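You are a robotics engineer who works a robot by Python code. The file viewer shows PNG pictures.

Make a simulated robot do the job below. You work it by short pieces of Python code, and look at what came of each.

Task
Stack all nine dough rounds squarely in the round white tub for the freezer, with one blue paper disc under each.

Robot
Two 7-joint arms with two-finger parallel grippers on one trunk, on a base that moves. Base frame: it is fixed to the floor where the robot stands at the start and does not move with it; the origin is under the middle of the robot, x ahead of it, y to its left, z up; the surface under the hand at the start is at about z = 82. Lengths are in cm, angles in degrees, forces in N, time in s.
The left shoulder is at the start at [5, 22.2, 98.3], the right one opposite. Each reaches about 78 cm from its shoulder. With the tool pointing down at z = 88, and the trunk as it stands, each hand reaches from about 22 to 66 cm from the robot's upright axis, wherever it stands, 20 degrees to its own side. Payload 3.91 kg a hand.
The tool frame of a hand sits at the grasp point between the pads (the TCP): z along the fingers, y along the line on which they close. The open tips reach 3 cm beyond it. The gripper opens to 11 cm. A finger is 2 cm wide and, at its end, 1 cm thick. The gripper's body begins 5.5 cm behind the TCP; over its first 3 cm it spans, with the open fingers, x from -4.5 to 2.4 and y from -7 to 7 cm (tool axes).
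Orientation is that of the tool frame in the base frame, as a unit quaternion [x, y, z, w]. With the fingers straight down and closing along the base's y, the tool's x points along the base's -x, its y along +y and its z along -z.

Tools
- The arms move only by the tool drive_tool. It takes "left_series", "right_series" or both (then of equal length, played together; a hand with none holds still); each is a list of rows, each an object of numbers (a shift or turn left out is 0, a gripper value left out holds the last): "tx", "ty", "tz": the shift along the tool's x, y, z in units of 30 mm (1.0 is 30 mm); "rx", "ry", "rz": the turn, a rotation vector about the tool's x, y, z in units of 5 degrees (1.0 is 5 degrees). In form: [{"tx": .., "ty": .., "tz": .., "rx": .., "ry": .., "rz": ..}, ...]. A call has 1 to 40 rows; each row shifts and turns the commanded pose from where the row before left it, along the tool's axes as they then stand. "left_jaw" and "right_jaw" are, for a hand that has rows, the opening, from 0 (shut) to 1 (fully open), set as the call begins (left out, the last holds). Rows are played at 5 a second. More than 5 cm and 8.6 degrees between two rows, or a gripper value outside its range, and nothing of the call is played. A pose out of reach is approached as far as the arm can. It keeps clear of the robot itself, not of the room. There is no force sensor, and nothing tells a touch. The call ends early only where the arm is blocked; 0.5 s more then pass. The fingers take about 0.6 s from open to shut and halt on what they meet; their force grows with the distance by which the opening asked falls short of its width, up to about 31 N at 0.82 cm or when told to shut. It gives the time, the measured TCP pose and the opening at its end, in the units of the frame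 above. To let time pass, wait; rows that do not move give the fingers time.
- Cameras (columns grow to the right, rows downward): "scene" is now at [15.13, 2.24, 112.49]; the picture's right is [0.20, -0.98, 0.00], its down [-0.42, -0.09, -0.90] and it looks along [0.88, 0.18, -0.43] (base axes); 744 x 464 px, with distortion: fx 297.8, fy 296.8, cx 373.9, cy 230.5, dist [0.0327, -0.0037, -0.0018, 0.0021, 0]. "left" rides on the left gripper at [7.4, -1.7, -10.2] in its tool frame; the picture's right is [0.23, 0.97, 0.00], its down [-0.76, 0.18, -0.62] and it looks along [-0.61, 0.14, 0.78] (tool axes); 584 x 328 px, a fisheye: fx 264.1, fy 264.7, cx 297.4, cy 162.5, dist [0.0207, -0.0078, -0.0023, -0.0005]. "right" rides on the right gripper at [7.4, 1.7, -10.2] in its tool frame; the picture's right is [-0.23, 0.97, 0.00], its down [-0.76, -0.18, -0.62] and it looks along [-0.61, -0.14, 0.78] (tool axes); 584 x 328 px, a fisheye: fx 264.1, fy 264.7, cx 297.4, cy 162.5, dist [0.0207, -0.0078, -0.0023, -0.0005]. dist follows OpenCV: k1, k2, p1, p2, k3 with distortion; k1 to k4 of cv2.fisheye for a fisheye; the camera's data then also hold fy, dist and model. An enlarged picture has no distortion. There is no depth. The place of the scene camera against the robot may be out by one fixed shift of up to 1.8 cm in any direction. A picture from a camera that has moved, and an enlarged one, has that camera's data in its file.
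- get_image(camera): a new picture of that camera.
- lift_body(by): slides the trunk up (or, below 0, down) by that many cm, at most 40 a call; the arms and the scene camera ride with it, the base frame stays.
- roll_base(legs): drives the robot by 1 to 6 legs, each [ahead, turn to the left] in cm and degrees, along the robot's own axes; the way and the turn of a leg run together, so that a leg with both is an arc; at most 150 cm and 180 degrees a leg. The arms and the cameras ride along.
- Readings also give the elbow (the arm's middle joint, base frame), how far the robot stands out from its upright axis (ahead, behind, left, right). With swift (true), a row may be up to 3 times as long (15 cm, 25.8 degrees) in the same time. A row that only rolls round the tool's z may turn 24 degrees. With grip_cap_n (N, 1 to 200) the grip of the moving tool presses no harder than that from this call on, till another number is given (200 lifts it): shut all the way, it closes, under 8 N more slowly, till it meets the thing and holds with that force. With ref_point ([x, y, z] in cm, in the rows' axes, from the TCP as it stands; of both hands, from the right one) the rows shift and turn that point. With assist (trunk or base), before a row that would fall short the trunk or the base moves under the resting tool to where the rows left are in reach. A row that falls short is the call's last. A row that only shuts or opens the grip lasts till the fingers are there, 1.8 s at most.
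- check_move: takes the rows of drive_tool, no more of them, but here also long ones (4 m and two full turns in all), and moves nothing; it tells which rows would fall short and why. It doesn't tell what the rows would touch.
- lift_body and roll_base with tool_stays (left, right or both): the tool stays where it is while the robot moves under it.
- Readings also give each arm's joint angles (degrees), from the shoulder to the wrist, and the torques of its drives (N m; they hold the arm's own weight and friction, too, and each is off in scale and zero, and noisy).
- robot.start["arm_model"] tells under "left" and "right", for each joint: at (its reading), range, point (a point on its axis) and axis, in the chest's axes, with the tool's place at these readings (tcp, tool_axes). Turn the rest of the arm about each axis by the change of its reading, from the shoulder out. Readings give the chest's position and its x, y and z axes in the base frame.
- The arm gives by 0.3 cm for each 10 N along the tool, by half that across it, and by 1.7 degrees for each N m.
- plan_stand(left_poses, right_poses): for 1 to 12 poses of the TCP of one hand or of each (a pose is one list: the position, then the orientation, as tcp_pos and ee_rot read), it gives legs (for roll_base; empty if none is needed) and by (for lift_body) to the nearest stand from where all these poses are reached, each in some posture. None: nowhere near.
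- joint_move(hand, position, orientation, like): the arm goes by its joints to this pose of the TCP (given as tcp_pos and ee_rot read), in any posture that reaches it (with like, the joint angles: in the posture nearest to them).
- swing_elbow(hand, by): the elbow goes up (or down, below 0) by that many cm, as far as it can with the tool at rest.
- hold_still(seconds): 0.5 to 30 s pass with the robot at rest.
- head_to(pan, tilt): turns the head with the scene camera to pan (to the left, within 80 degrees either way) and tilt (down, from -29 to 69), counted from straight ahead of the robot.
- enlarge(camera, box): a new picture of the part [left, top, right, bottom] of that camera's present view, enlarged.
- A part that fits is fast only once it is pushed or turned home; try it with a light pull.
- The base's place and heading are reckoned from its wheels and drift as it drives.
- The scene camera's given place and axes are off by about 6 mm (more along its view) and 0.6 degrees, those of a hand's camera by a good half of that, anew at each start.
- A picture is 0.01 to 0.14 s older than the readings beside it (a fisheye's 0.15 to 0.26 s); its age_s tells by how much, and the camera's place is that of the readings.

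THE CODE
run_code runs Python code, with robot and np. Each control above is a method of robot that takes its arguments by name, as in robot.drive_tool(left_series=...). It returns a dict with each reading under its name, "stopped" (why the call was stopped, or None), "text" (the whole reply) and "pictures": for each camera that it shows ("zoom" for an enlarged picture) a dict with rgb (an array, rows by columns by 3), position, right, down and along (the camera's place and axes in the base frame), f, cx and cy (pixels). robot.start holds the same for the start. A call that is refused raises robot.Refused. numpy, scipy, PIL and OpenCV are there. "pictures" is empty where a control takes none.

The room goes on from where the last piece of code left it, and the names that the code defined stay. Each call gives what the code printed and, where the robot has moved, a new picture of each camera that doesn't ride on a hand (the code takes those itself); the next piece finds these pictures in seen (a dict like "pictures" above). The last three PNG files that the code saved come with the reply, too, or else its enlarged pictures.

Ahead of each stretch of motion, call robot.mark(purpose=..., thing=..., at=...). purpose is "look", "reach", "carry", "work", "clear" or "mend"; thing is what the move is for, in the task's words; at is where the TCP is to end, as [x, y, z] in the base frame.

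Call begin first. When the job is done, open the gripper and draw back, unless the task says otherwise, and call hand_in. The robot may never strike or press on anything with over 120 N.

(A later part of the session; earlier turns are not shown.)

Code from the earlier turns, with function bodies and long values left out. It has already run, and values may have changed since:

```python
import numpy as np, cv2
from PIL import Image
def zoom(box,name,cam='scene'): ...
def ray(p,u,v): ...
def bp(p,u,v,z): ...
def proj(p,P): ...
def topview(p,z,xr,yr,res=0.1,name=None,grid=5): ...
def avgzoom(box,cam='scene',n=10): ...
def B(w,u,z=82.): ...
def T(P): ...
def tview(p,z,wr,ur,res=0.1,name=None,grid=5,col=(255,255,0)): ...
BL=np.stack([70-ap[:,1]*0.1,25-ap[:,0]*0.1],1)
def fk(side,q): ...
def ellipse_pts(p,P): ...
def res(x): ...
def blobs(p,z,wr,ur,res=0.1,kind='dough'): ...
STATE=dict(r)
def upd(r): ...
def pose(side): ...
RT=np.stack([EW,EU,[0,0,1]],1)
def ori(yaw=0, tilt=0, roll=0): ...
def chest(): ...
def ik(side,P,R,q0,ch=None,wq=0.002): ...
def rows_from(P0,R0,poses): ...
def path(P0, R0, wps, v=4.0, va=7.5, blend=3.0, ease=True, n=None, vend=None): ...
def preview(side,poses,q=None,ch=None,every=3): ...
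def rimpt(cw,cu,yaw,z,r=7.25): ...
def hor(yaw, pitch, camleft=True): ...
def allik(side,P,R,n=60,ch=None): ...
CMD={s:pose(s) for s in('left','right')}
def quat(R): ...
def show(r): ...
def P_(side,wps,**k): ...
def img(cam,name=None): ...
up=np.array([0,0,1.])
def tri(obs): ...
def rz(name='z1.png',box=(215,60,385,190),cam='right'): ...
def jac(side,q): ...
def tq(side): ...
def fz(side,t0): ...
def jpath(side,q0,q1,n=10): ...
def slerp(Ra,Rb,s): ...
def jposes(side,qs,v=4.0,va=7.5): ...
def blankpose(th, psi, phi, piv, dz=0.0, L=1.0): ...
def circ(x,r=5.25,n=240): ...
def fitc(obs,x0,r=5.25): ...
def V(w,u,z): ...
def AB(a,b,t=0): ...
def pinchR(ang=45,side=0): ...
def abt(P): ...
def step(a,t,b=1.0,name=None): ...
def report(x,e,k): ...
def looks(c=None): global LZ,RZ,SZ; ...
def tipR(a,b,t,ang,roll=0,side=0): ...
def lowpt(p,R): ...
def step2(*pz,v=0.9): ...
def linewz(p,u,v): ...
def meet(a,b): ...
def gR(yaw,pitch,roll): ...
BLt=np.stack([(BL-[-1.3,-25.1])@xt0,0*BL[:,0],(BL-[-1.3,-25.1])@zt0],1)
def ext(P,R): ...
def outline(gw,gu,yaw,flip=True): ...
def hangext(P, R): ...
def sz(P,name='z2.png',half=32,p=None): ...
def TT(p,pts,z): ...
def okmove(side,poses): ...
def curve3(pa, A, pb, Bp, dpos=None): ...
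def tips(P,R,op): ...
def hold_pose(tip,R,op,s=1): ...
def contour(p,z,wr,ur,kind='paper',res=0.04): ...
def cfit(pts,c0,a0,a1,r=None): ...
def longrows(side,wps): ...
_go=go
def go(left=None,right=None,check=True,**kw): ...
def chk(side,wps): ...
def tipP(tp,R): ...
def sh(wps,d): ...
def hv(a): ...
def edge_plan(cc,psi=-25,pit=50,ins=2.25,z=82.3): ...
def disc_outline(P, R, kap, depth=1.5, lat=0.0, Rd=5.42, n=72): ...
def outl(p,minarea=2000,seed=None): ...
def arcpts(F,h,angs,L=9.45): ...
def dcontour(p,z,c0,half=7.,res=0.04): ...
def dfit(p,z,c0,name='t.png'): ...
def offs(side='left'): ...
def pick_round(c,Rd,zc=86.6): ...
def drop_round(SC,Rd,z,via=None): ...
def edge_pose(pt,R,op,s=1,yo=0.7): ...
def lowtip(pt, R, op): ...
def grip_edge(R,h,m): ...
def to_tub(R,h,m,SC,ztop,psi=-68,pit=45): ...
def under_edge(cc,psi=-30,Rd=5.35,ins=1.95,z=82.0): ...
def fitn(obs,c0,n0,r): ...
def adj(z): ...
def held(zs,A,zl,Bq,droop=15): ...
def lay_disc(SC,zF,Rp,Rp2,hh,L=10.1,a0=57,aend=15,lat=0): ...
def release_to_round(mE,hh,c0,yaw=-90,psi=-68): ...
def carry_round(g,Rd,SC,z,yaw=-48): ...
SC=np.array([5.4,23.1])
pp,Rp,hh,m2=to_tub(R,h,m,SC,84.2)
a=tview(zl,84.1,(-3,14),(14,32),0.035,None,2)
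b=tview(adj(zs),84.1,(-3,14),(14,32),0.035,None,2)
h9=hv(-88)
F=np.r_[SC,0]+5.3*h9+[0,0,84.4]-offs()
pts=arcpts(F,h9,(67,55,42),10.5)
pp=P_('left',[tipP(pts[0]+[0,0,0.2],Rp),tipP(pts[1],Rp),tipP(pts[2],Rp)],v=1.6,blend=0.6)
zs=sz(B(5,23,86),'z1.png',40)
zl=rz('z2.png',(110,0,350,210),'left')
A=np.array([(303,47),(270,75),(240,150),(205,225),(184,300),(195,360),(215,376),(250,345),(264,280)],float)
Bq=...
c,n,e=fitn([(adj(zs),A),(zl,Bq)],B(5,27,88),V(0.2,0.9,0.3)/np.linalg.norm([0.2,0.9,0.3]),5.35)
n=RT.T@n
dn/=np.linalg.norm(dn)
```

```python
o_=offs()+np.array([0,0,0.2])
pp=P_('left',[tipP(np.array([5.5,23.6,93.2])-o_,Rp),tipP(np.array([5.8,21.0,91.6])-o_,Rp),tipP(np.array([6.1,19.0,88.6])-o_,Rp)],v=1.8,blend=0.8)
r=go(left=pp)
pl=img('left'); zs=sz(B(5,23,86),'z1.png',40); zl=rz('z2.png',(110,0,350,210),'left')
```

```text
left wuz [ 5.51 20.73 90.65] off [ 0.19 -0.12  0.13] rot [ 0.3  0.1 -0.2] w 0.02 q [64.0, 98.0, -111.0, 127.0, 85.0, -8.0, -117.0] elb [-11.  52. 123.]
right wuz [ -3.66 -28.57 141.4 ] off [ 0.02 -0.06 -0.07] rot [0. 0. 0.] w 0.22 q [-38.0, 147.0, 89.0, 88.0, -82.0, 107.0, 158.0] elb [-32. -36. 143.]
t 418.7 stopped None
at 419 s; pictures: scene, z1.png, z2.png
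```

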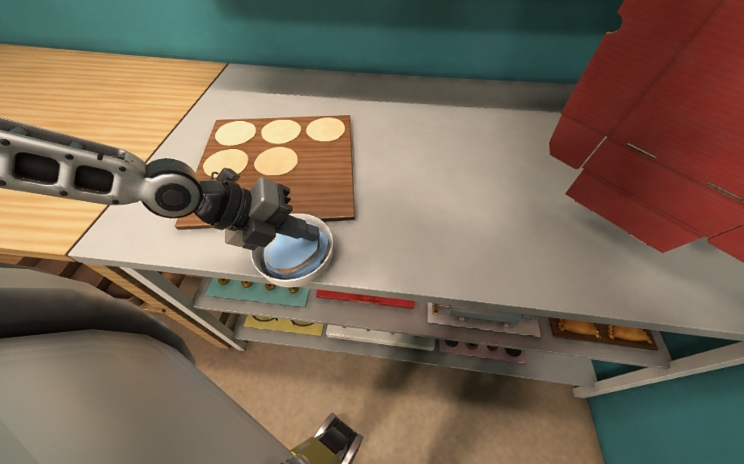

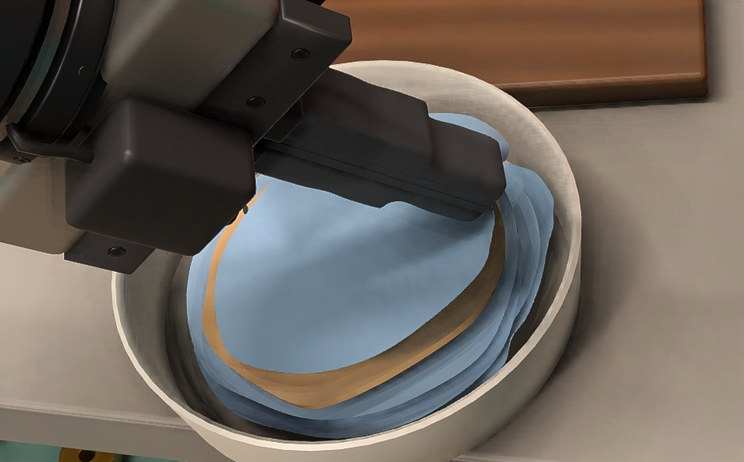

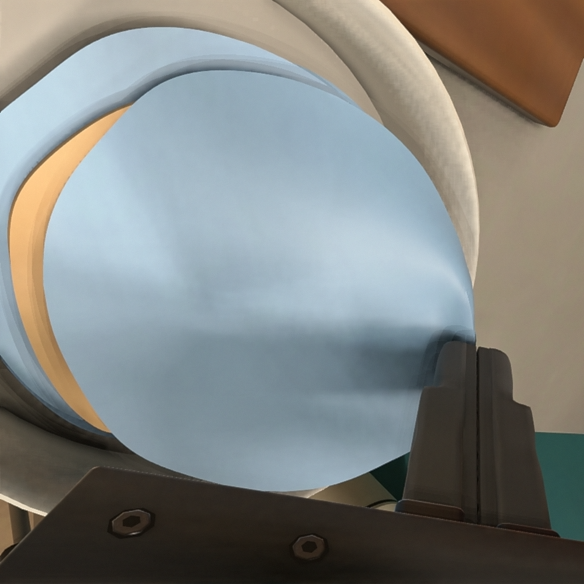

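```python
a=tview(zl,84.4,(-3,14),(14,32),0.035,None,2); b=tview(adj(zs),84.4,(-3,14),(14,32),0.035,None,2); Image.fromarray(np.hstack([a,b])).save('t.png')
A=np.array([(265,190),(228,250),(215,310),(235,358),(300,374),(380,355),(440,310),(485,255)],float)
Bq=np.array([(130,105),(200,71),(290,85),(380,125),(440,190),(400,460),(290,490),(190,478),(100,430),(55,340),(45,250),(70,170)],float)
c,n,e=fitn([(adj(zs),A),(zl,Bq)],B(5.5,23.3,86),V(0,0.4,0.9)/np.linalg.norm([0,0.4,0.9]),5.35); n=RT.T@n; print(T(c).round(2),n.round(2),e)
dn=np.array([0,0,-1.])+n*n[2]; dn/=np.linalg.norm(dn); print('lowest',(T(c)+5.35*dn).round(2),'tips',T(pose('left')[0]+3*pose('left')[1][:,2]).round(2))
```

```text
[ 5.58 23.16 85.63] [0.09 0.35 0.93] 4.550506904066462
lowest [ 6.8  27.99 83.68] tips [ 6.31 18.77 88.52]
at 419 s; pictures: t.png
```

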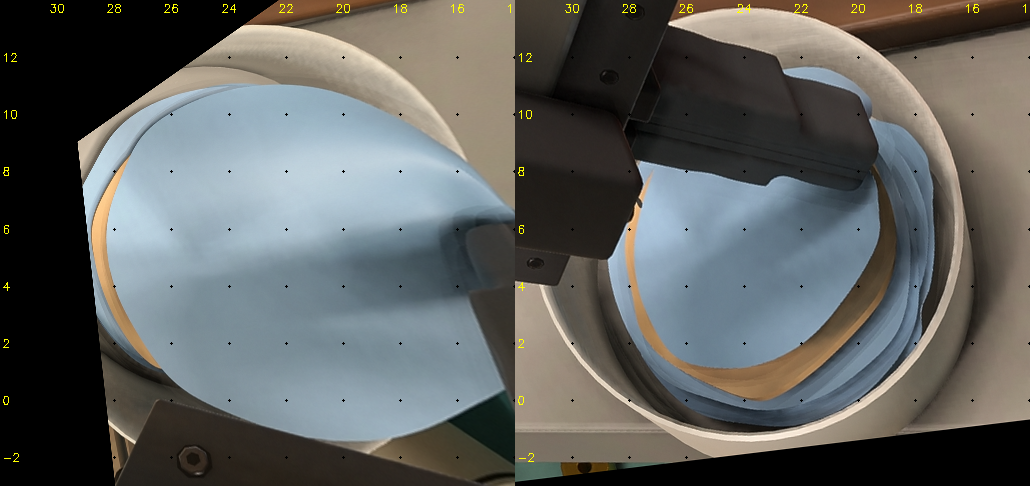

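```python
o_=T(pose('left')[0])-T(CMD['left'][0])
r=go(left=P_('left',[tipP(np.array([5.95,19.25,87.5])-o_,Rp)],v=0.8),quiet=True)
robot.mark(purpose='clear',thing='blue paper disc',at=B(5,24,94).tolist())
r=go(left=[CMD['left']]*2,lj=2.2,quiet=True)
zs=sz(B(5,23,86),'z3.png',40); zl=rz('z2.png',(110,0,350,210),'left')
```

```text
at 425 s; pictures: scene, z3.png, z2.png
```

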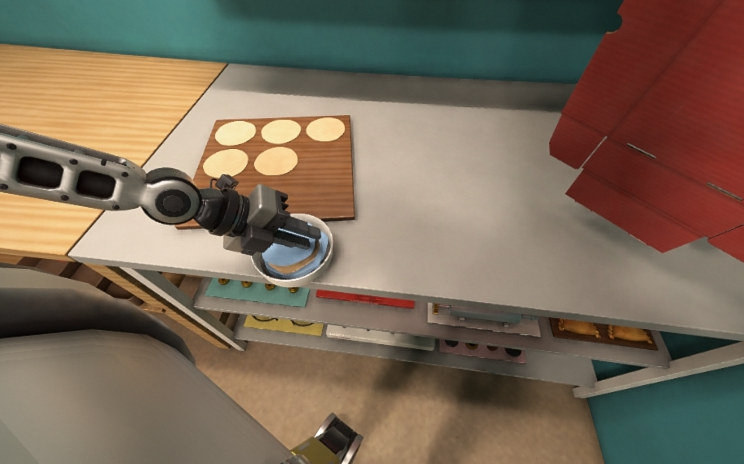

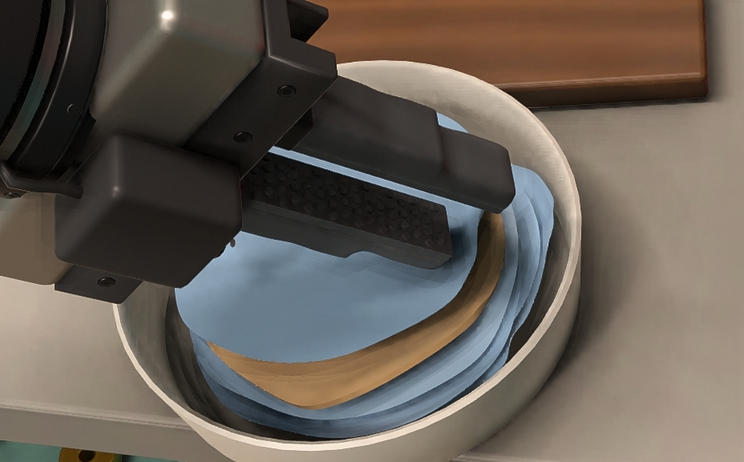

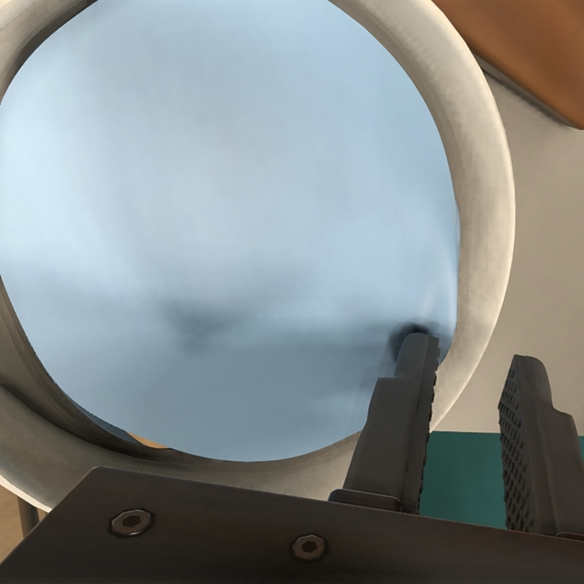

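```python
z4=rz('z1.png',(250,70,330,150),'left')
P0,R0c=CMD['left']
robot.mark(purpose='mend',thing='blue paper disc',at=(P0-R0c[:,2]*2+up*0.8).tolist())
r=go(left=P_('left',[(P0-R0c[:,2]*1.5+up*1.2,R0c)],v=2.5))
zs=sz(B(5,23,86),'z3.png',40); zl=rz('z2.png',(110,0,350,210),'left')
```

```text
left wuz [ 4.72 22.29 91.85] off [ 0.15 -0.03  0.1 ] rot [ 0.3  0.3 -0.2] w 2.21 q [65.0, 103.0, -111.0, 129.0, 100.0, -10.0, -134.0] elb [-13.  53. 124.]
right wuz [ -3.66 -28.57 141.4 ] off [ 0.02 -0.06 -0.07] rot [0. 0. 0.] w 0.22 q [-38.0, 147.0, 89.0, 88.0, -82.0, 107.0, 158.0] elb [-32. -36. 143.]
t 426.1 stopped None
at 426 s; pictures: scene, z1.png, z3.png, z2.png
```

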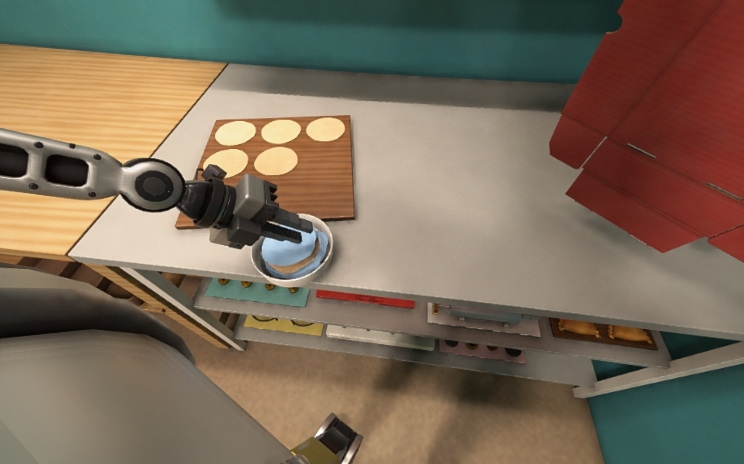

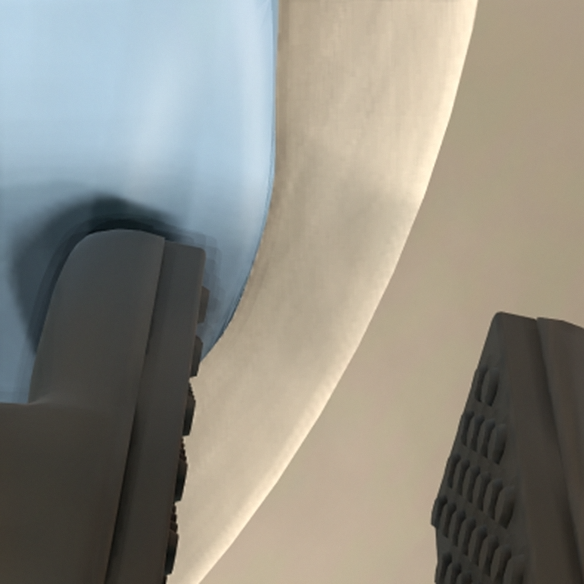

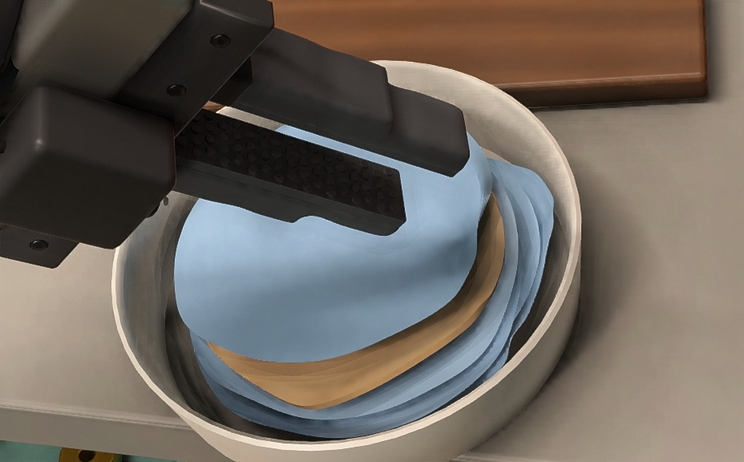

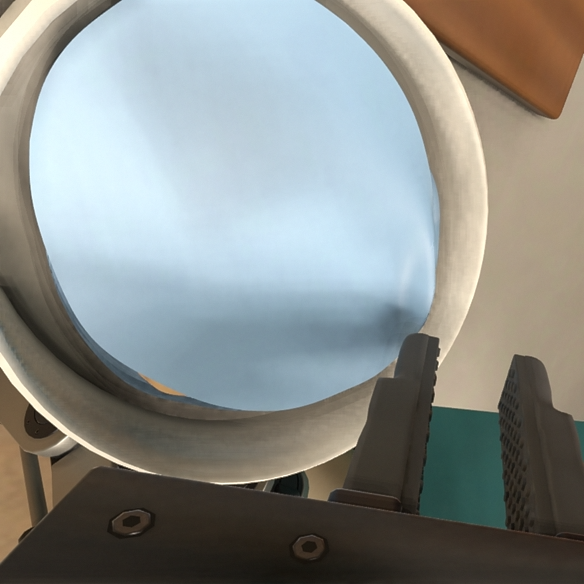

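```python
A=np.array([(195,205),(175,265),(185,320),(230,355),(300,361),(380,345),(445,305),(478,235),(490,180),(470,135),(285,127)],float)
Bq=np.array([(70,20),(35,100),(32,190),(60,290),(130,365),(250,411),(340,395),(420,330),(436,250),(425,150),(380,60),(335,12)],float)
c,n,e=fitn([(adj(zs),A),(zl,Bq)],B(5.5,23.8,85.3),np.array([0,0,1.]),5.25); n=RT.T@n; print(T(c).round(2),n.round(2),e)
A=np.array([(115,270),(480,75),(560,150),(580,230),(535,345),(450,420),(330,447),(200,415),(130,345)],float)
Bq=np.array([(420,20),(470,110),(487,210),(465,320),(400,420),(300,470),(180,483),(80,440),(15,370)],float)
ct_,n,e=fitn([(adj(zs),A),(zl,Bq)],B(5.3,23.5,85.3),np.array([0,0,1.]),7.35); print(T(ct_).round(2),(RT.T@n).round(2),e)
a=tview(zl,85.2,(-3,14),(14,32),0.035,None,2); b=tview(adj(zs),85.2,(-3,14),(14,32),0.035,None,2); Image.fromarray(np.hstack([a,b])).save('t.png')
```

```text
[ 6.4  24.59 84.69] [0.04 0.16 0.99] 5.972547248062648
[ 5.54 23.39 85.33] [ 0.02 -0.02  1.  ] 3.2919578985507587
at 426 s; pictures: t.png
```

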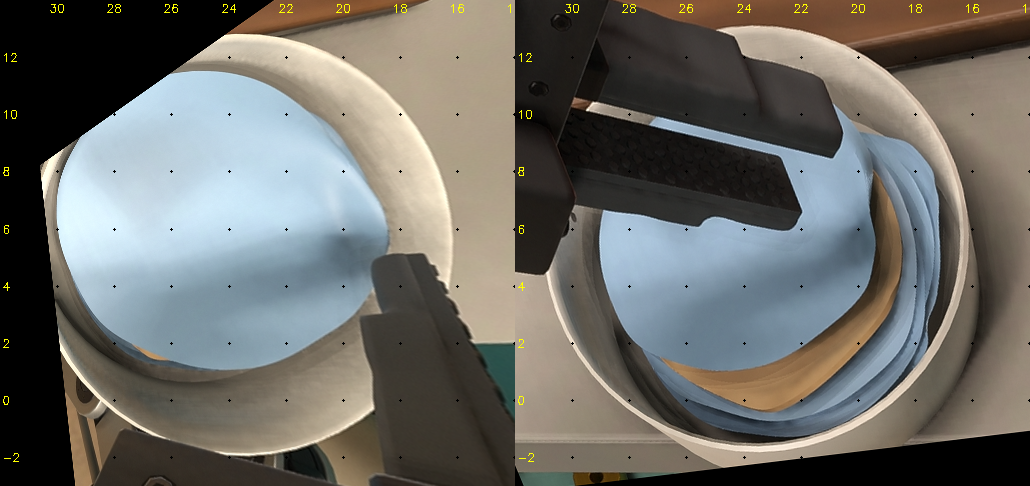

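```python
o_=T(pose('left')[0])-T(CMD['left'][0]); Rp3=hor(-68,55)
cp=np.array([6.2,23.0,84.5])-o_
robot.mark(purpose='mend',thing='blue paper disc',at=lowtip(cp,Rp3,2.2)[0].tolist())
pp=P_('left',[lowtip(cp+[0,0,2.0],Rp3,2.2),lowtip(cp,Rp3,2.2)],v=1.2,va=5,blend=0.5)
print([float(lowpt(*p)) for p in pp])
r=go(left=pp,quiet=True); zs=sz(B(5,23,86),'z3.png',40)
r=go(left=P_('left',[lowtip(cp+[-0.95,-0.9,0],Rp3,2.2)],v=0.6),quiet=True)
zs=sz(B(5,23,86),'z1.png',40); zl=rz('z2.png',(150,0,420,230),'left')
```

```text
[90.7, 90.5, 90.4, 89.6, 88.7, 88.4]
at 429 s; pictures: scene, z3.png, z1.png, z2.png
```

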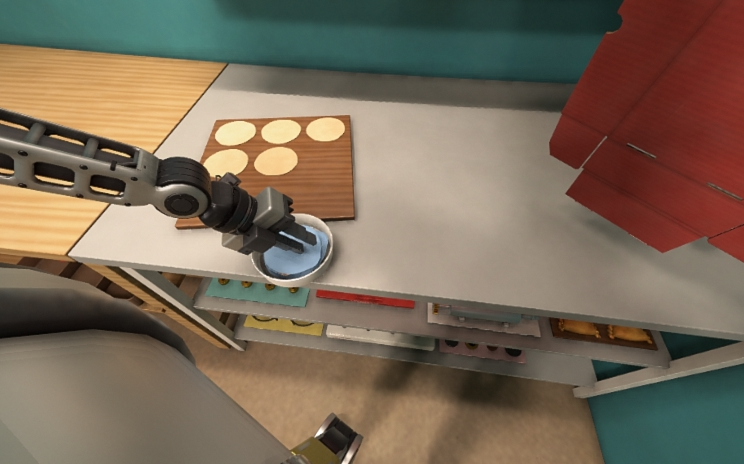

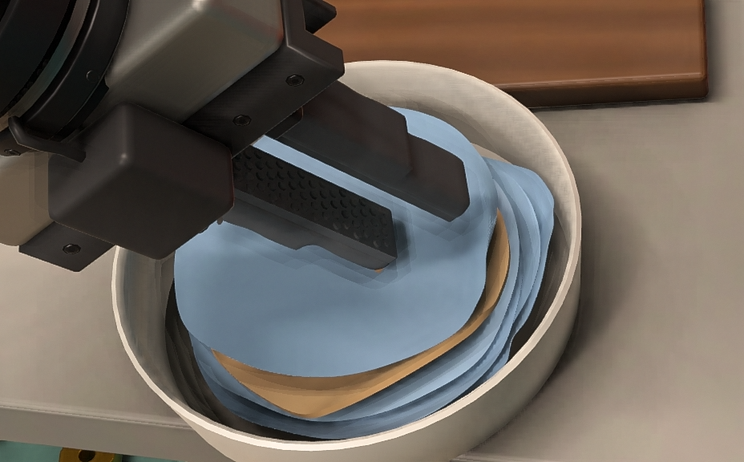

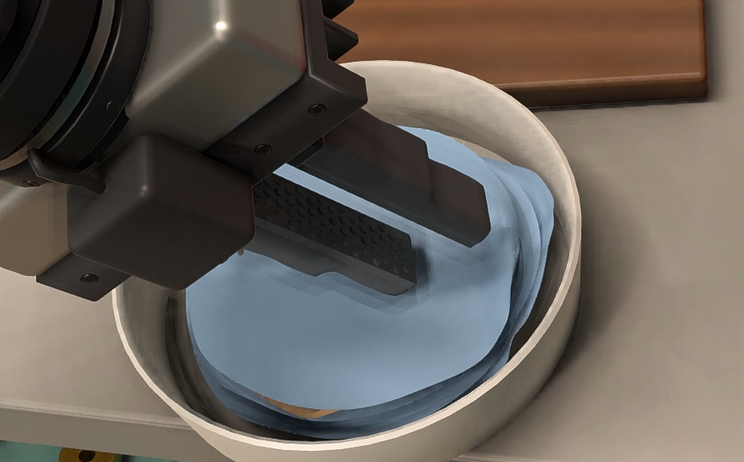

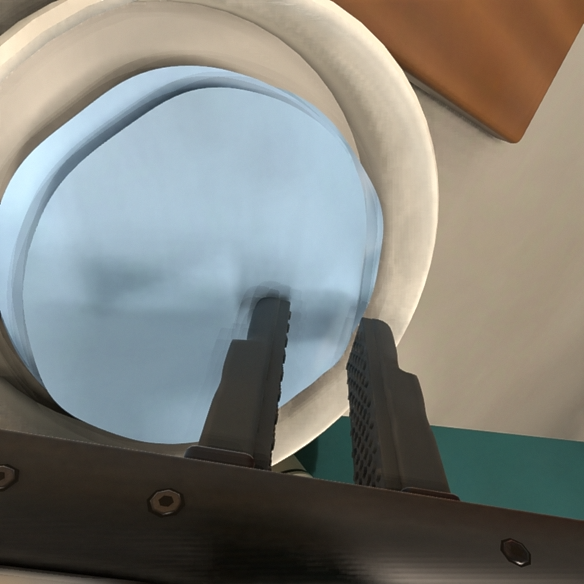

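```python
P0,R0c=CMD['left']
c0=np.array([28.9,35.2]); Rd=ori(-90,0)
robot.mark(purpose='reach',thing='dough round',at=B(*c0,86.5).tolist())
r=go(left=P_('left',[(P0+up*2.5,R0c),(P0+up*5+V(1,1,0),hor(-66,65))],v=2.5,blend=0.8),quiet=True)
zs=sz(B(5,23,86),'z1.png',40); zl=rz('z2.png',(150,0,420,230),'left')
pp=P_('left',[(B(*c0,92),Rd),(B(*c0,89.8),Rd)],v=4,va=8.3,blend=1.2)
r=go(left=pp,lj=7)
pl=img('left'); c,e=dfit(pl,83.5,c0); print(c,e)
```

```text
left wuz [29.17 35.29 89.94] off [0.27 0.09 0.14] rot [ 0.3  0.  -0.5] w 6.95 q [73.0, 64.0, -91.0, 57.0, 93.0, -72.0, -72.0] elb [  2.  41. 118.]
right wuz [ -3.66 -28.56 141.41] off [ 0.02 -0.05 -0.06] rot [0. 0. 0.] w 0.22 q [-38.0, 147.0, 89.0, 88.0, -82.0, 107.0, 158.0] elb [-32. -36. 143.]
t 432.6 stopped None
[28.92 35.08] 0.29
at 433 s; pictures: scene, z1.png, z2.png, t.png
```

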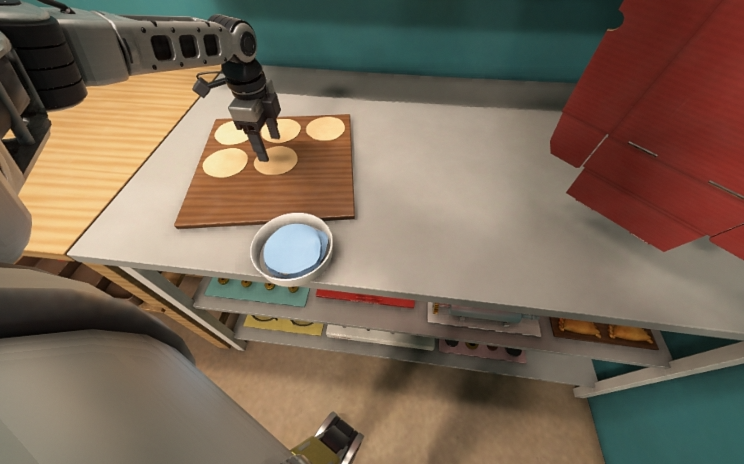

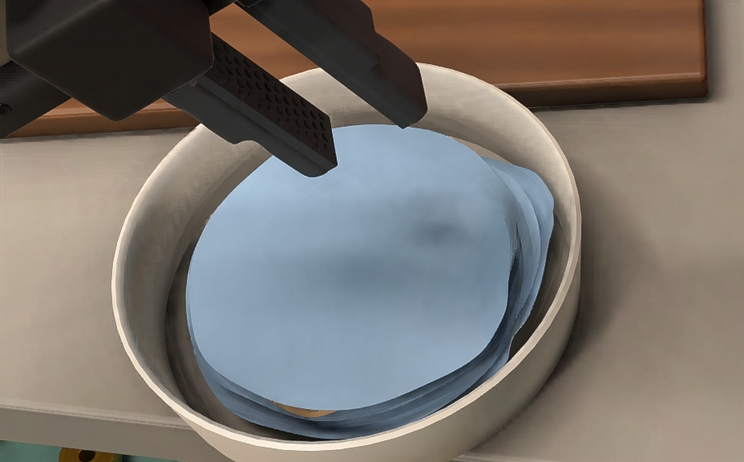

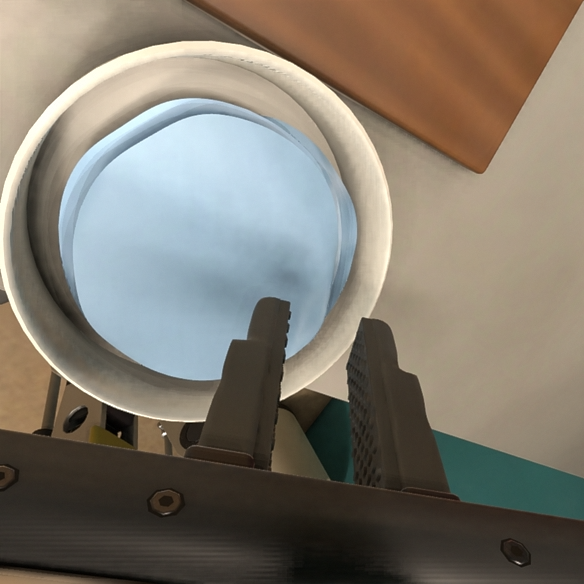

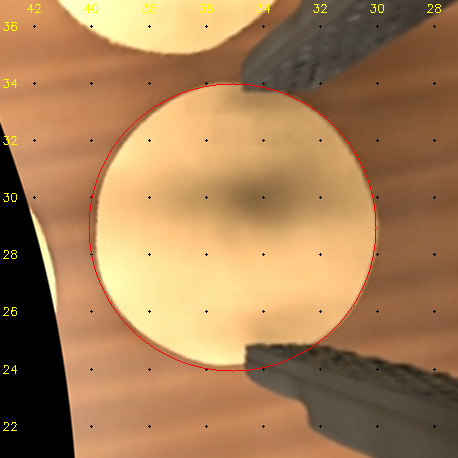

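```python
A=np.array([(188,290),(205,225),(250,168),(370,125),(450,138),(500,185),(510,260),(495,330),(440,380),(340,409),(260,395),(205,350)],float)
Bq=np.array([(73,250),(90,190),(140,135),(200,113),(270,125),(320,175),(340,240),(322,310),(200,380),(140,368),(90,320)],float)
cD,n,e=fitn([(adj(zs),A),(zl,Bq)],B(5.5,23.6,84.5),np.array([0,0,1.]),5.28); n=RT.T@n; print(T(cD).round(2),n.round(2),e)
g=pick_round((28.95,35.0),Rd)
SC=np.array([5.4,23.6])
carry_round(g,Rd,SC,92.8,yaw=-60)
pl=img('left'); zl=rz('z2.png',(160,0,440,210),'left'); zs=sz(B(5,23,87),'z1.png',40)
```

```text
[ 5.47 23.7  84.25] [-0.02 -0.01  1.  ] 5.7912835012706605
pressed [28.78 35.04 86.6 ]
5.54
0.63 [28.85 34.94 86.63]
[ 5.52 23.44 92.62] 0.54
at 438 s; pictures: scene, z3.png, z2.png, z1.png
```

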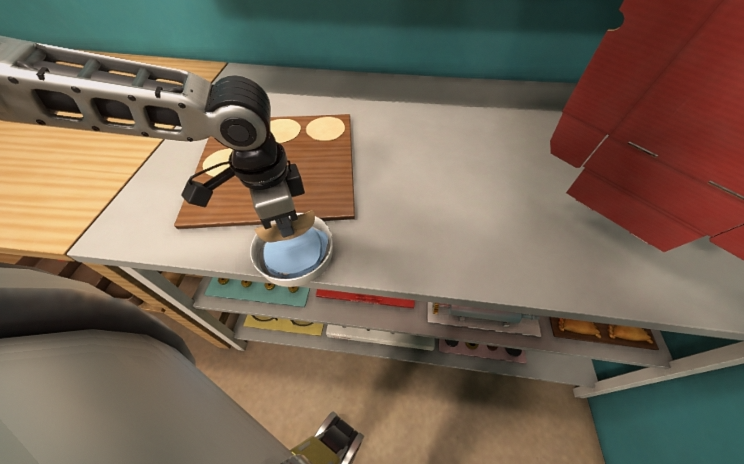

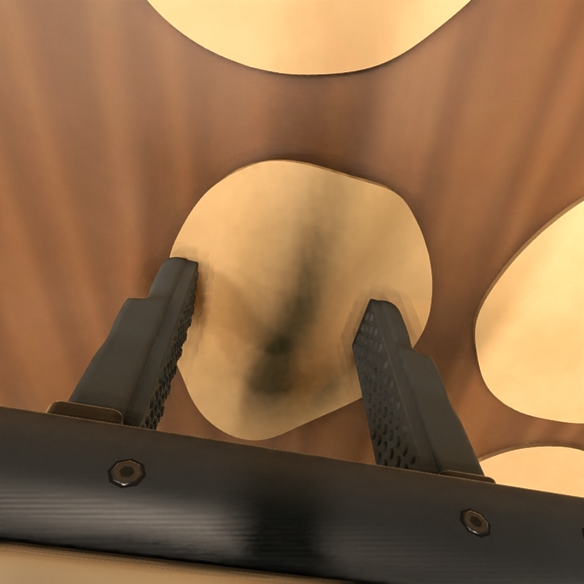

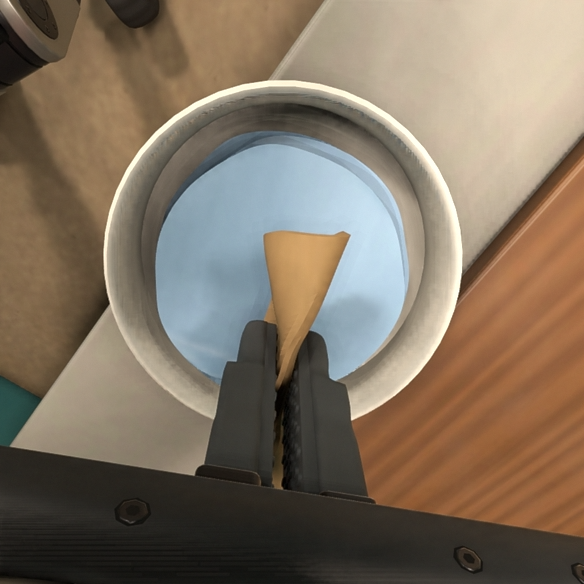

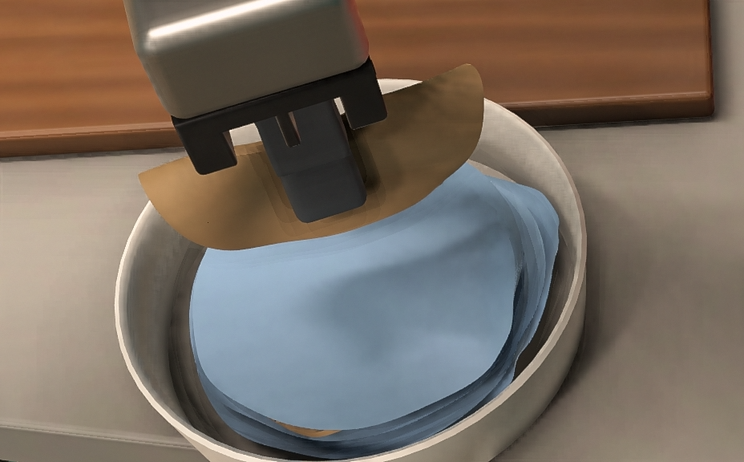

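```python
robot.mark(purpose='clear',thing='dough round',at=B(*SC,92.8).tolist())
r=go(left=[CMD['left']]*2,lj=5,quiet=True)
pl=img('left'); print(dfit(pl,84.3,SC)); zs=sz(B(5,23,85),'z1.png',36); zl=rz('z2.png',(170,10,400,200),'left')
```

```text
(array([ 5.47, 23.21]), np.float64(0.27))
at 440 s; pictures: scene, t.png, z1.png, z2.png
```

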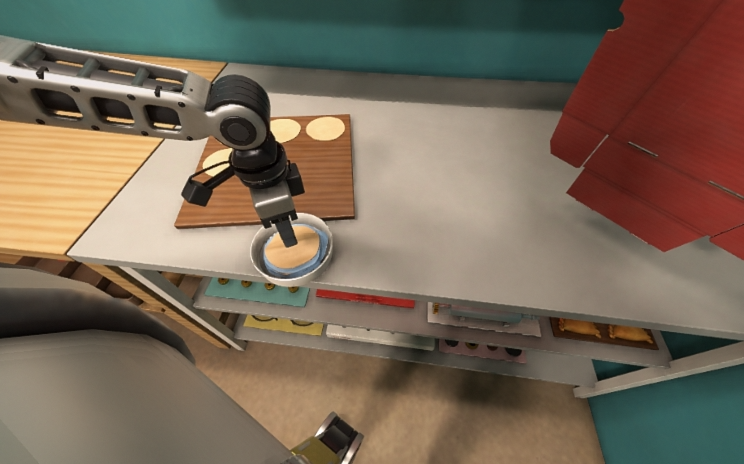

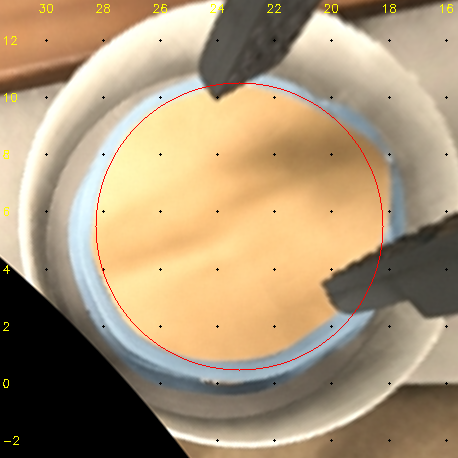

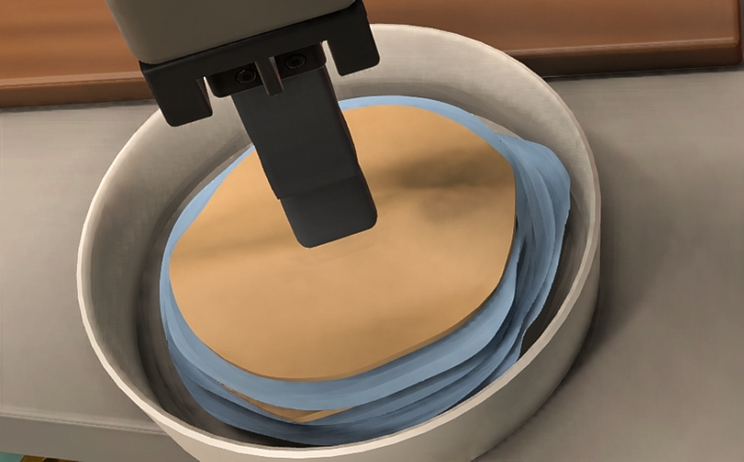

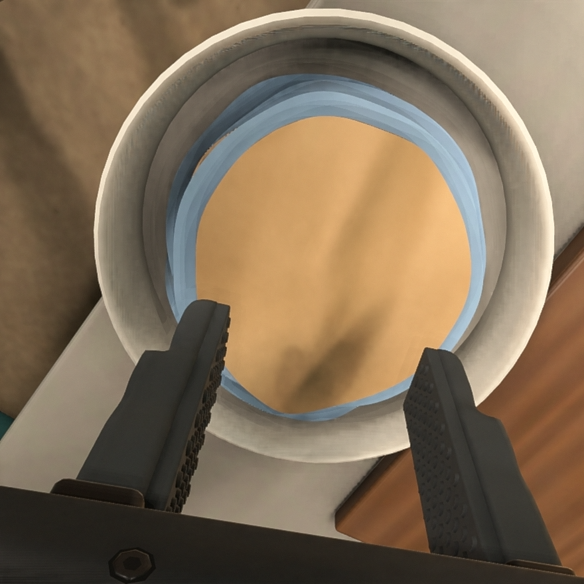

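```python
robot.mark(purpose='look',thing='blue paper discs caught in the box blank',at=pose('right')[0].tolist())
P,Rr_=pose('right'); Q=hangext(P,Rr_)
r=upd(robot.head_to(pan=-18,tilt=32)); ps=img('scene','s.png'); pr=img('right','r.png')
```

```text
at 441 s; pictures: scene, s.png, r.png
```

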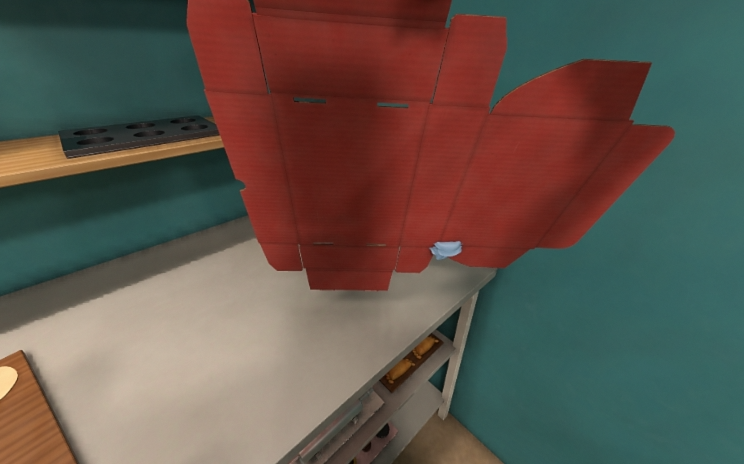

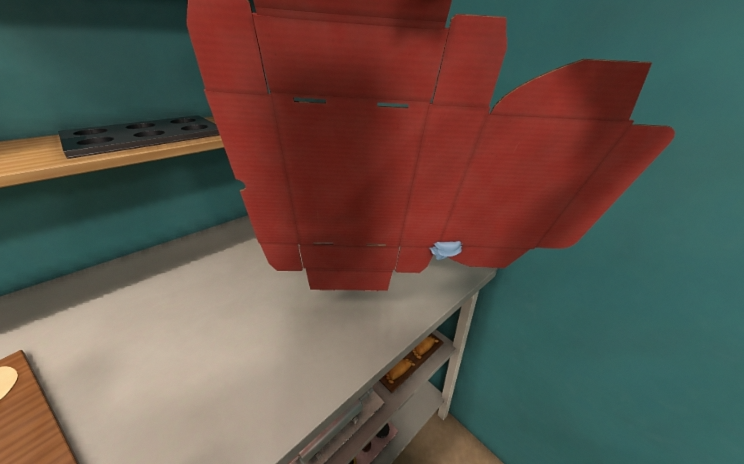

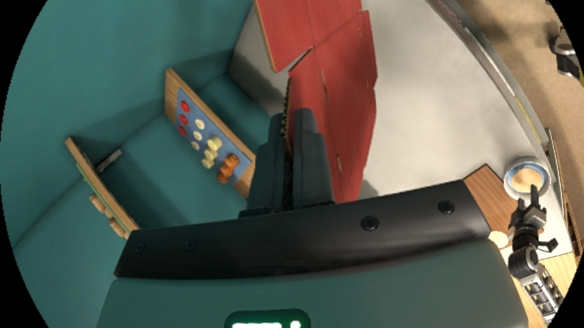

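```python
r=robot.get_image(camera='scene')
from PIL import Image
Image.fromarray(r['pictures']['scene']['rgb']).save('s0.png')
z=robot.enlarge(camera='scene',box=[400,215,500,285])
Image.fromarray(z['pictures']['zoom']['rgb']).save('z0.png')
print(z['text'][:1500])
```

```text
6.57 times; it has an f, cx and cy of its own
at 441 s; pictures: s0.png, z0.png
```

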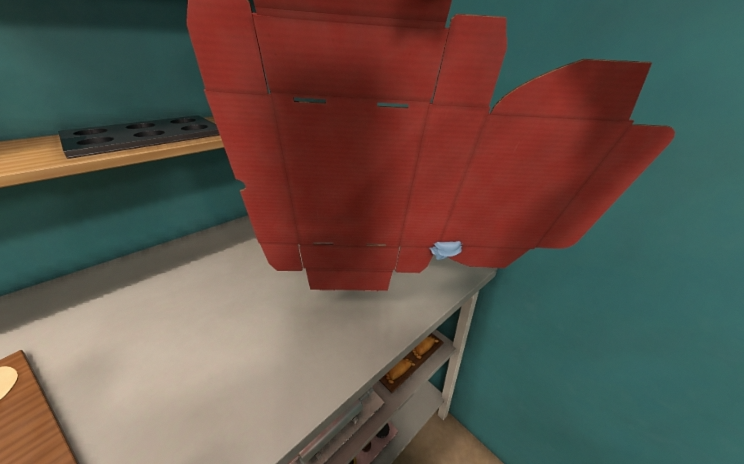

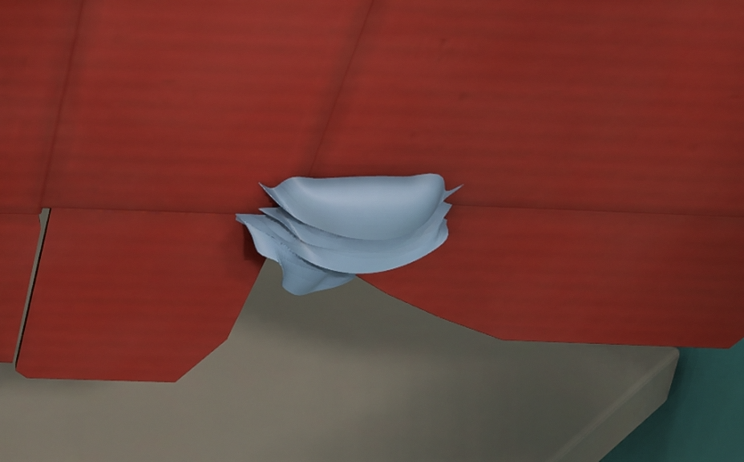

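```python
print()
np.set_printoptions(precision=2,suppress=True,linewidth=160)
print('BL',np.array(BL).tolist())
print('BLt',np.round(np.array(BLt),1).tolist())
print({k:STATE[k] for k in STATE if k not in('pictures','text')})
```

```text
zoom (box, name, cam='scene') | ray (p, u, v) | bp (p, u, v, z) | proj (p, P) | topview (p, z, xr, yr, res=0.1, name=None, grid=5) | avgzoom (box, cam='scene', n=10) | B (w, u, z=82.0) | T (P) | tview (p, z, wr, ur, res=0.1, name=None, grid=5, col=(255, 255, 0)) | least_squares (fun, x0, jac='2-point', bounds=(-inf, inf), method='trf', ftol=1e-08, xtol=1e-08, gtol=1e-08, x_scale=None, loss='linear', f_scale=1.0, diff_step=None, tr_solver=None, tr_options=None, jac_sparsity=None, max_nfev=None, verbose=0, args=(), kwargs=None, callback=None, workers=None) | fk (side, q) | ellipse_pts (p, P) | res (x) | blobs (p, z, wr, ur, res=0.1, kind='dough') | upd (r) | pose (side) | ori (yaw=0, tilt=0, roll=0) | chest () | ik (side, P, R, q0, ch=None, wq=0.002) | rows_from (P0, R0, poses) | path (P0, R0, wps, v=4.0, va=7.5, blend=3.0, ease=True, n=None, vend=None) | preview (side, poses, q=None, ch=None, every=3) | rimpt (cw, cu, yaw, z, r=7.25) | hor (yaw, pitch, camleft=True) | allik (side, P, R, n=60, ch=None) | quat (R) | show (r) | go (left=None, right=None, check=True, **kw) | P_ (side, wps, **k) | img (cam, name=None) | tri (obs) | rz (name='z1.png', box=(215, 60, 385, 190), cam='right') | sz (P, name='z2.png', half=32, p=None) | jac (side, q) | tq (side) | fz (side, t0) | jpath (side, q0, q1, n=10) | slerp (Ra, Rb, s) | jposes (side, qs, v=4.0, va=7.5) | blankpose (th, psi, phi, piv, dz=0.0, L=1.0) | circ (x, r=5.25, n=240) | fitc (obs, x0, r=5.25) | V (w, u, z) | hv (a) | AB (a, b, t=0) | pinchR (ang=45, side=0) | sh (wps, d) | abt (P) | step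 (a, t, b=1.0, name=None) | tipR (a, b, t, ang, roll=0, side=0) | looks (c=None) | report (x, e, k) | lowpt (p, R) | step2 (*pz, v=0.9) | f (p, u, v) | linewz (p, u, v) | meet (a, b) | gR (yaw, pitch, roll) | ext (P, R) | outline (gw, gu, yaw, flip=True) | hangext (P, R) | TT (p, pts, z) | okmove (side, poses) | curve3 (pa, A, pb, Bp, dpos=None) | tips (P, R, op) | hold_pose (tip, R, op, s=1) | contour (p, z, wr, ur, kind='paper', res=0.04) | cfit (pts, c0, a0, a1, r=None) | longrows (side, wps) | _go (left=None, right=None, lj=None, rj=None, cap=None, quiet=False, **kw) | chk (side, wps) | tipP (tp, R) | edge_plan (cc, psi=-25, pit=50, ins=2.25, z=82.3) | disc_outline (P, R, kap, depth=1.5, lat=0.0, Rd=5.42, n=72) | outl (p, minarea=2000, seed=None) | arcpts (F, h, angs, L=9.45) | dcontour (p, z, c0, half=7.0, res=0.04) | dfit (p, z, c0, name='t.png') | offs (side='left') | pick_round (c, Rd, zc=86.6) | drop_round (SC, Rd, z, via=None) | edge_pose (pt, R, op, s=1, yo=0.7) | lowtip (pt, R, op) | under_edge (cc, psi=-30, Rd=5.35, ins=1.95, z=82.0) | grip_edge (R, h, m) | to_tub (R, h, m, SC, ztop, psi=-68, pit=45) | lay_disc (SC, zF, Rp, Rp2, hh, L=10.1, a0=57, aend=15, lat=0) | fitn (obs, c0, n0, r) | adj (z) | held (zs, A, zl, Bq, droop=15) | release_to_round (mE, hh, c0, yaw=-90, psi=-68) | carry_round (g, Rd, SC, z, yaw=-48) | 
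BL [[50.8, -37.0], [50.4, -32.6], [49.5, -31.200000000000003], [56.5, -29.6], [54.1, -13.200000000000003], [46.8, -13.800000000000004], [46.2, -8.0], [37.3, -7.600000000000001], [39.8, -4.400000000000002], [41.8, 0.6999999999999993], [40.8, 8.0], [34.3, 9.399999999999999], [33.3, 10.6], [32.6, 15.1], [31.299999999999997, 16.2], [9.599999999999994, 12.7], [8.699999999999996, 11.5], [8.799999999999997, 5.399999999999999], [3.200000000000003, 2.1999999999999993], [4.299999999999997, -5.300000000000001], [7.399999999999999, -9.300000000000004], [10.599999999999994, -11.200000000000003], [10.799999999999997, -12.0], [4.799999999999997, -13.5], [2.799999999999997, -14.900000000000006], [3.299999999999997, -19.5], [4.3999999999999915, -20.0], [4.299999999999997, -20.700000000000003], [-2.799999999999997, -22.1], [-0.4000000000000057, -38.6], [6.799999999999997, -38.0], [7.299999999999997, -43.60000000000001], [11.0, -44.400000000000006], [27.799999999999997, -42.3], [28.9, -41.0], [32.1, -41.60000000000001], [48.8, -38.300000000000004]]
BLt [[-25.0, 0.0, 47.2], [-20.6, 0.0, 48.0], [-19.0, 0.0, 47.5], [-19.3, 0.0, 54.7], [-2.8, 0.0, 56.6], [-1.5, 0.0, 49.4], [4.2, 0.0, 50.3], [6.9, 0.0, 41.8], [9.4, 0.0, 45.1], [13.8, 0.0, 48.3], [21.1, 0.0, 49.2], [24.1, 0.0, 43.3], [25.5, 0.0, 42.7], [30.1, 0.0, 43.1], [31.5, 0.0, 42.2], [33.7, 0.0, 20.3], [32.8, 0.0, 19.1], [26.8, 0.0, 17.6], [25.2, 0.0, 11.4], [17.7, 0.0, 10.5], [13.0, 0.0, 12.5], [10.3, 0.0, 15.1], [9.5, 0.0, 15.1], [9.6, 0.0, 8.9], [8.8, 0.0, 6.6], [4.2, 0.0, 5.9], [3.5, 0.0, 6.8], [2.8, 0.0, 6.5], [3.3, -0.0, -0.7], [-13.3, -0.0, -2.6], [-14.6, 0.0, 4.5], [-20.1, 0.0, 3.5], [-21.8, 0.0, 6.9], [-24.1, 0.0, 23.7], [-23.2, 0.0, 25.1], [-24.6, 0.0, 28.0], [-25.7, 0.0, 45.0]]
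{'stopped': None, 'time_s': 441.1, 'left_tcp_pos': [41.12, 33.36, 92.84], 'left_ee_rot': [0.399, 0.917, 0.002, -0.002], 'left_width': 5.07, 'left_joint angles': [66.5, 85.0, -89.1, 129.1, 73.8, -74.3, 11.7], 'left_joint torques': [5.35, 3.11, 4.23, 1.49, -0.08, -0.07, 0.05], 'left_elbow': [25.18, 55.83, 120.11], 'right_tcp_pos': [43.58, -19.39, 141.44], 'right_ee_rot': [-0.478, 0.823, -0.267, 0.155], 'right_width': 0.22, 'right_joint angles': [-38.0, 146.9, 89.3, 87.5, -81.7, 107.4, 158.1], 'right_joint torques': [6.16, 2.63, 4.6, -3.89, -0.49, -0.41, -0.06], 'right_elbow': [17.68, -32.88, 142.58], 'trunk travel left (down, up)': [-46.4, 1.8], 'robot x, y, heading': [5.32, 7.2, -12.5], 'stands out': [46.2, 29.3, 57.9, 43.0], 'chest position': [5.16, 7.33, 122.02], 'chest axes': [[0.9766, -0.2151, -0.0001], [0.2151, 0.9766, 0.0001], [0.0001, -0.0001, 1.0]], 'head pan, tilt': [-17.9, 32.1], "right joints allow a turn about the tool's z of": [10.0, -330.0], 'stopped in leg 2': "the robot was blocked (the scanner: something stands in the base's way); the commanded pose is now the measured one", "left joints allow a turn about the tool's z of": [180.0, -160.0], 'right hand out of reach, approached as far as the arm can': 'row 1', 'left hand out of reach, approached as far as the arm can': 'row 2 (row 2: joint 4 at its end (1 is at the shoulder); short by 0.6 cm and 3.0 degrees)'}
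at 441 s; pictures: none, as the robot has not moved
```

```python
for s in CMD: CMD[s]=pose(s)
P0,R0=pose('right'); print(T(P0))
import dis
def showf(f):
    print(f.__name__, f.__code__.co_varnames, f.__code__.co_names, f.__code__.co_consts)
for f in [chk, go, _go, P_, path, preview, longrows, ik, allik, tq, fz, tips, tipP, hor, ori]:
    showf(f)
```

```text
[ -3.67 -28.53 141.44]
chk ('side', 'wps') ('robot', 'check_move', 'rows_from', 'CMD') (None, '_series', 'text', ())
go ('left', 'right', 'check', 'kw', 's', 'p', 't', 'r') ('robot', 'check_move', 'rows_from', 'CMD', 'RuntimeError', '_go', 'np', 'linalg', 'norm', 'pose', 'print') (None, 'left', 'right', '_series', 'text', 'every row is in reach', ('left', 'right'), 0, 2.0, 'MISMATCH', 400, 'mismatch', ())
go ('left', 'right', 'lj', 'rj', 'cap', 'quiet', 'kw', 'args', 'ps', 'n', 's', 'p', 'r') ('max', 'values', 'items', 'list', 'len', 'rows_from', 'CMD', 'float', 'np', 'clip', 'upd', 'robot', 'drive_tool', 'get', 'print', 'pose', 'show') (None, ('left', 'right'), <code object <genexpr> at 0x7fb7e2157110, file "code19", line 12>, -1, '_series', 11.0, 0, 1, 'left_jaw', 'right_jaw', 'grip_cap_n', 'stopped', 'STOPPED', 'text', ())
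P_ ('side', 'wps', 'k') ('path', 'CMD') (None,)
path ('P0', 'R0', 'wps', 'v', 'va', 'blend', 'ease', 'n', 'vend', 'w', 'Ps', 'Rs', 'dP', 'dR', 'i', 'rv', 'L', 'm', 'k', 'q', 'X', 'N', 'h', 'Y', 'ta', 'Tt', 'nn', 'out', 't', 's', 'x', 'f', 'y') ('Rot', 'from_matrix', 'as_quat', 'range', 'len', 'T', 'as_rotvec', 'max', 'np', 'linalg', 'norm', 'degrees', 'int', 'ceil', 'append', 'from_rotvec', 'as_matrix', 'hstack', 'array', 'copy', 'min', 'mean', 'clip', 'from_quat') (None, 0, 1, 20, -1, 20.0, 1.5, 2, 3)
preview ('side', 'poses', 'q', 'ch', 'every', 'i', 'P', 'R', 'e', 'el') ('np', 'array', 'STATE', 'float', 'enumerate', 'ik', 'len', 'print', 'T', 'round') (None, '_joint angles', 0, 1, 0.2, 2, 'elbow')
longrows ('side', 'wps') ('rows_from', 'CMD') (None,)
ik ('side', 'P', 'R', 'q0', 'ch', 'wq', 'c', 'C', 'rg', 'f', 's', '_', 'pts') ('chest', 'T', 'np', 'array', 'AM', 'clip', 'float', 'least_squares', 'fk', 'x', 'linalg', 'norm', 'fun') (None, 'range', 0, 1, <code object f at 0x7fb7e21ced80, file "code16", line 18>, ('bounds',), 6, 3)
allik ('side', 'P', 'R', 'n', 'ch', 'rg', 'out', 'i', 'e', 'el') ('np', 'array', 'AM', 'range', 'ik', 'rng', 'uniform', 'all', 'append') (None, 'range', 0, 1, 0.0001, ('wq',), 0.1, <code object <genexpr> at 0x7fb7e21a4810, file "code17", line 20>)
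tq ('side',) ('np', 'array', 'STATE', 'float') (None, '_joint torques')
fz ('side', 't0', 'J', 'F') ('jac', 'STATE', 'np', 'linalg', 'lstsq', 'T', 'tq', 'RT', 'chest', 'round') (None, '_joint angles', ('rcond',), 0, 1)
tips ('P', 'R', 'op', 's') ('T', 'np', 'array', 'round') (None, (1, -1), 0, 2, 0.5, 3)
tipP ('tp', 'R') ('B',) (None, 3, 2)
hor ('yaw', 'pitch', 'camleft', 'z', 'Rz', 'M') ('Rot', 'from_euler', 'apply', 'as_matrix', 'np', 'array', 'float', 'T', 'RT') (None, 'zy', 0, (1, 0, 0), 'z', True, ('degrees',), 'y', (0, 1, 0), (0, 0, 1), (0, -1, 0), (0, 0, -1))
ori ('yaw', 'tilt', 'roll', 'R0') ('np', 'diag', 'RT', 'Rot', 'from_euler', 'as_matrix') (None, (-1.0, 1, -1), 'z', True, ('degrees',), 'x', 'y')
at 441 s; pictures: none, as the robot has not moved
```

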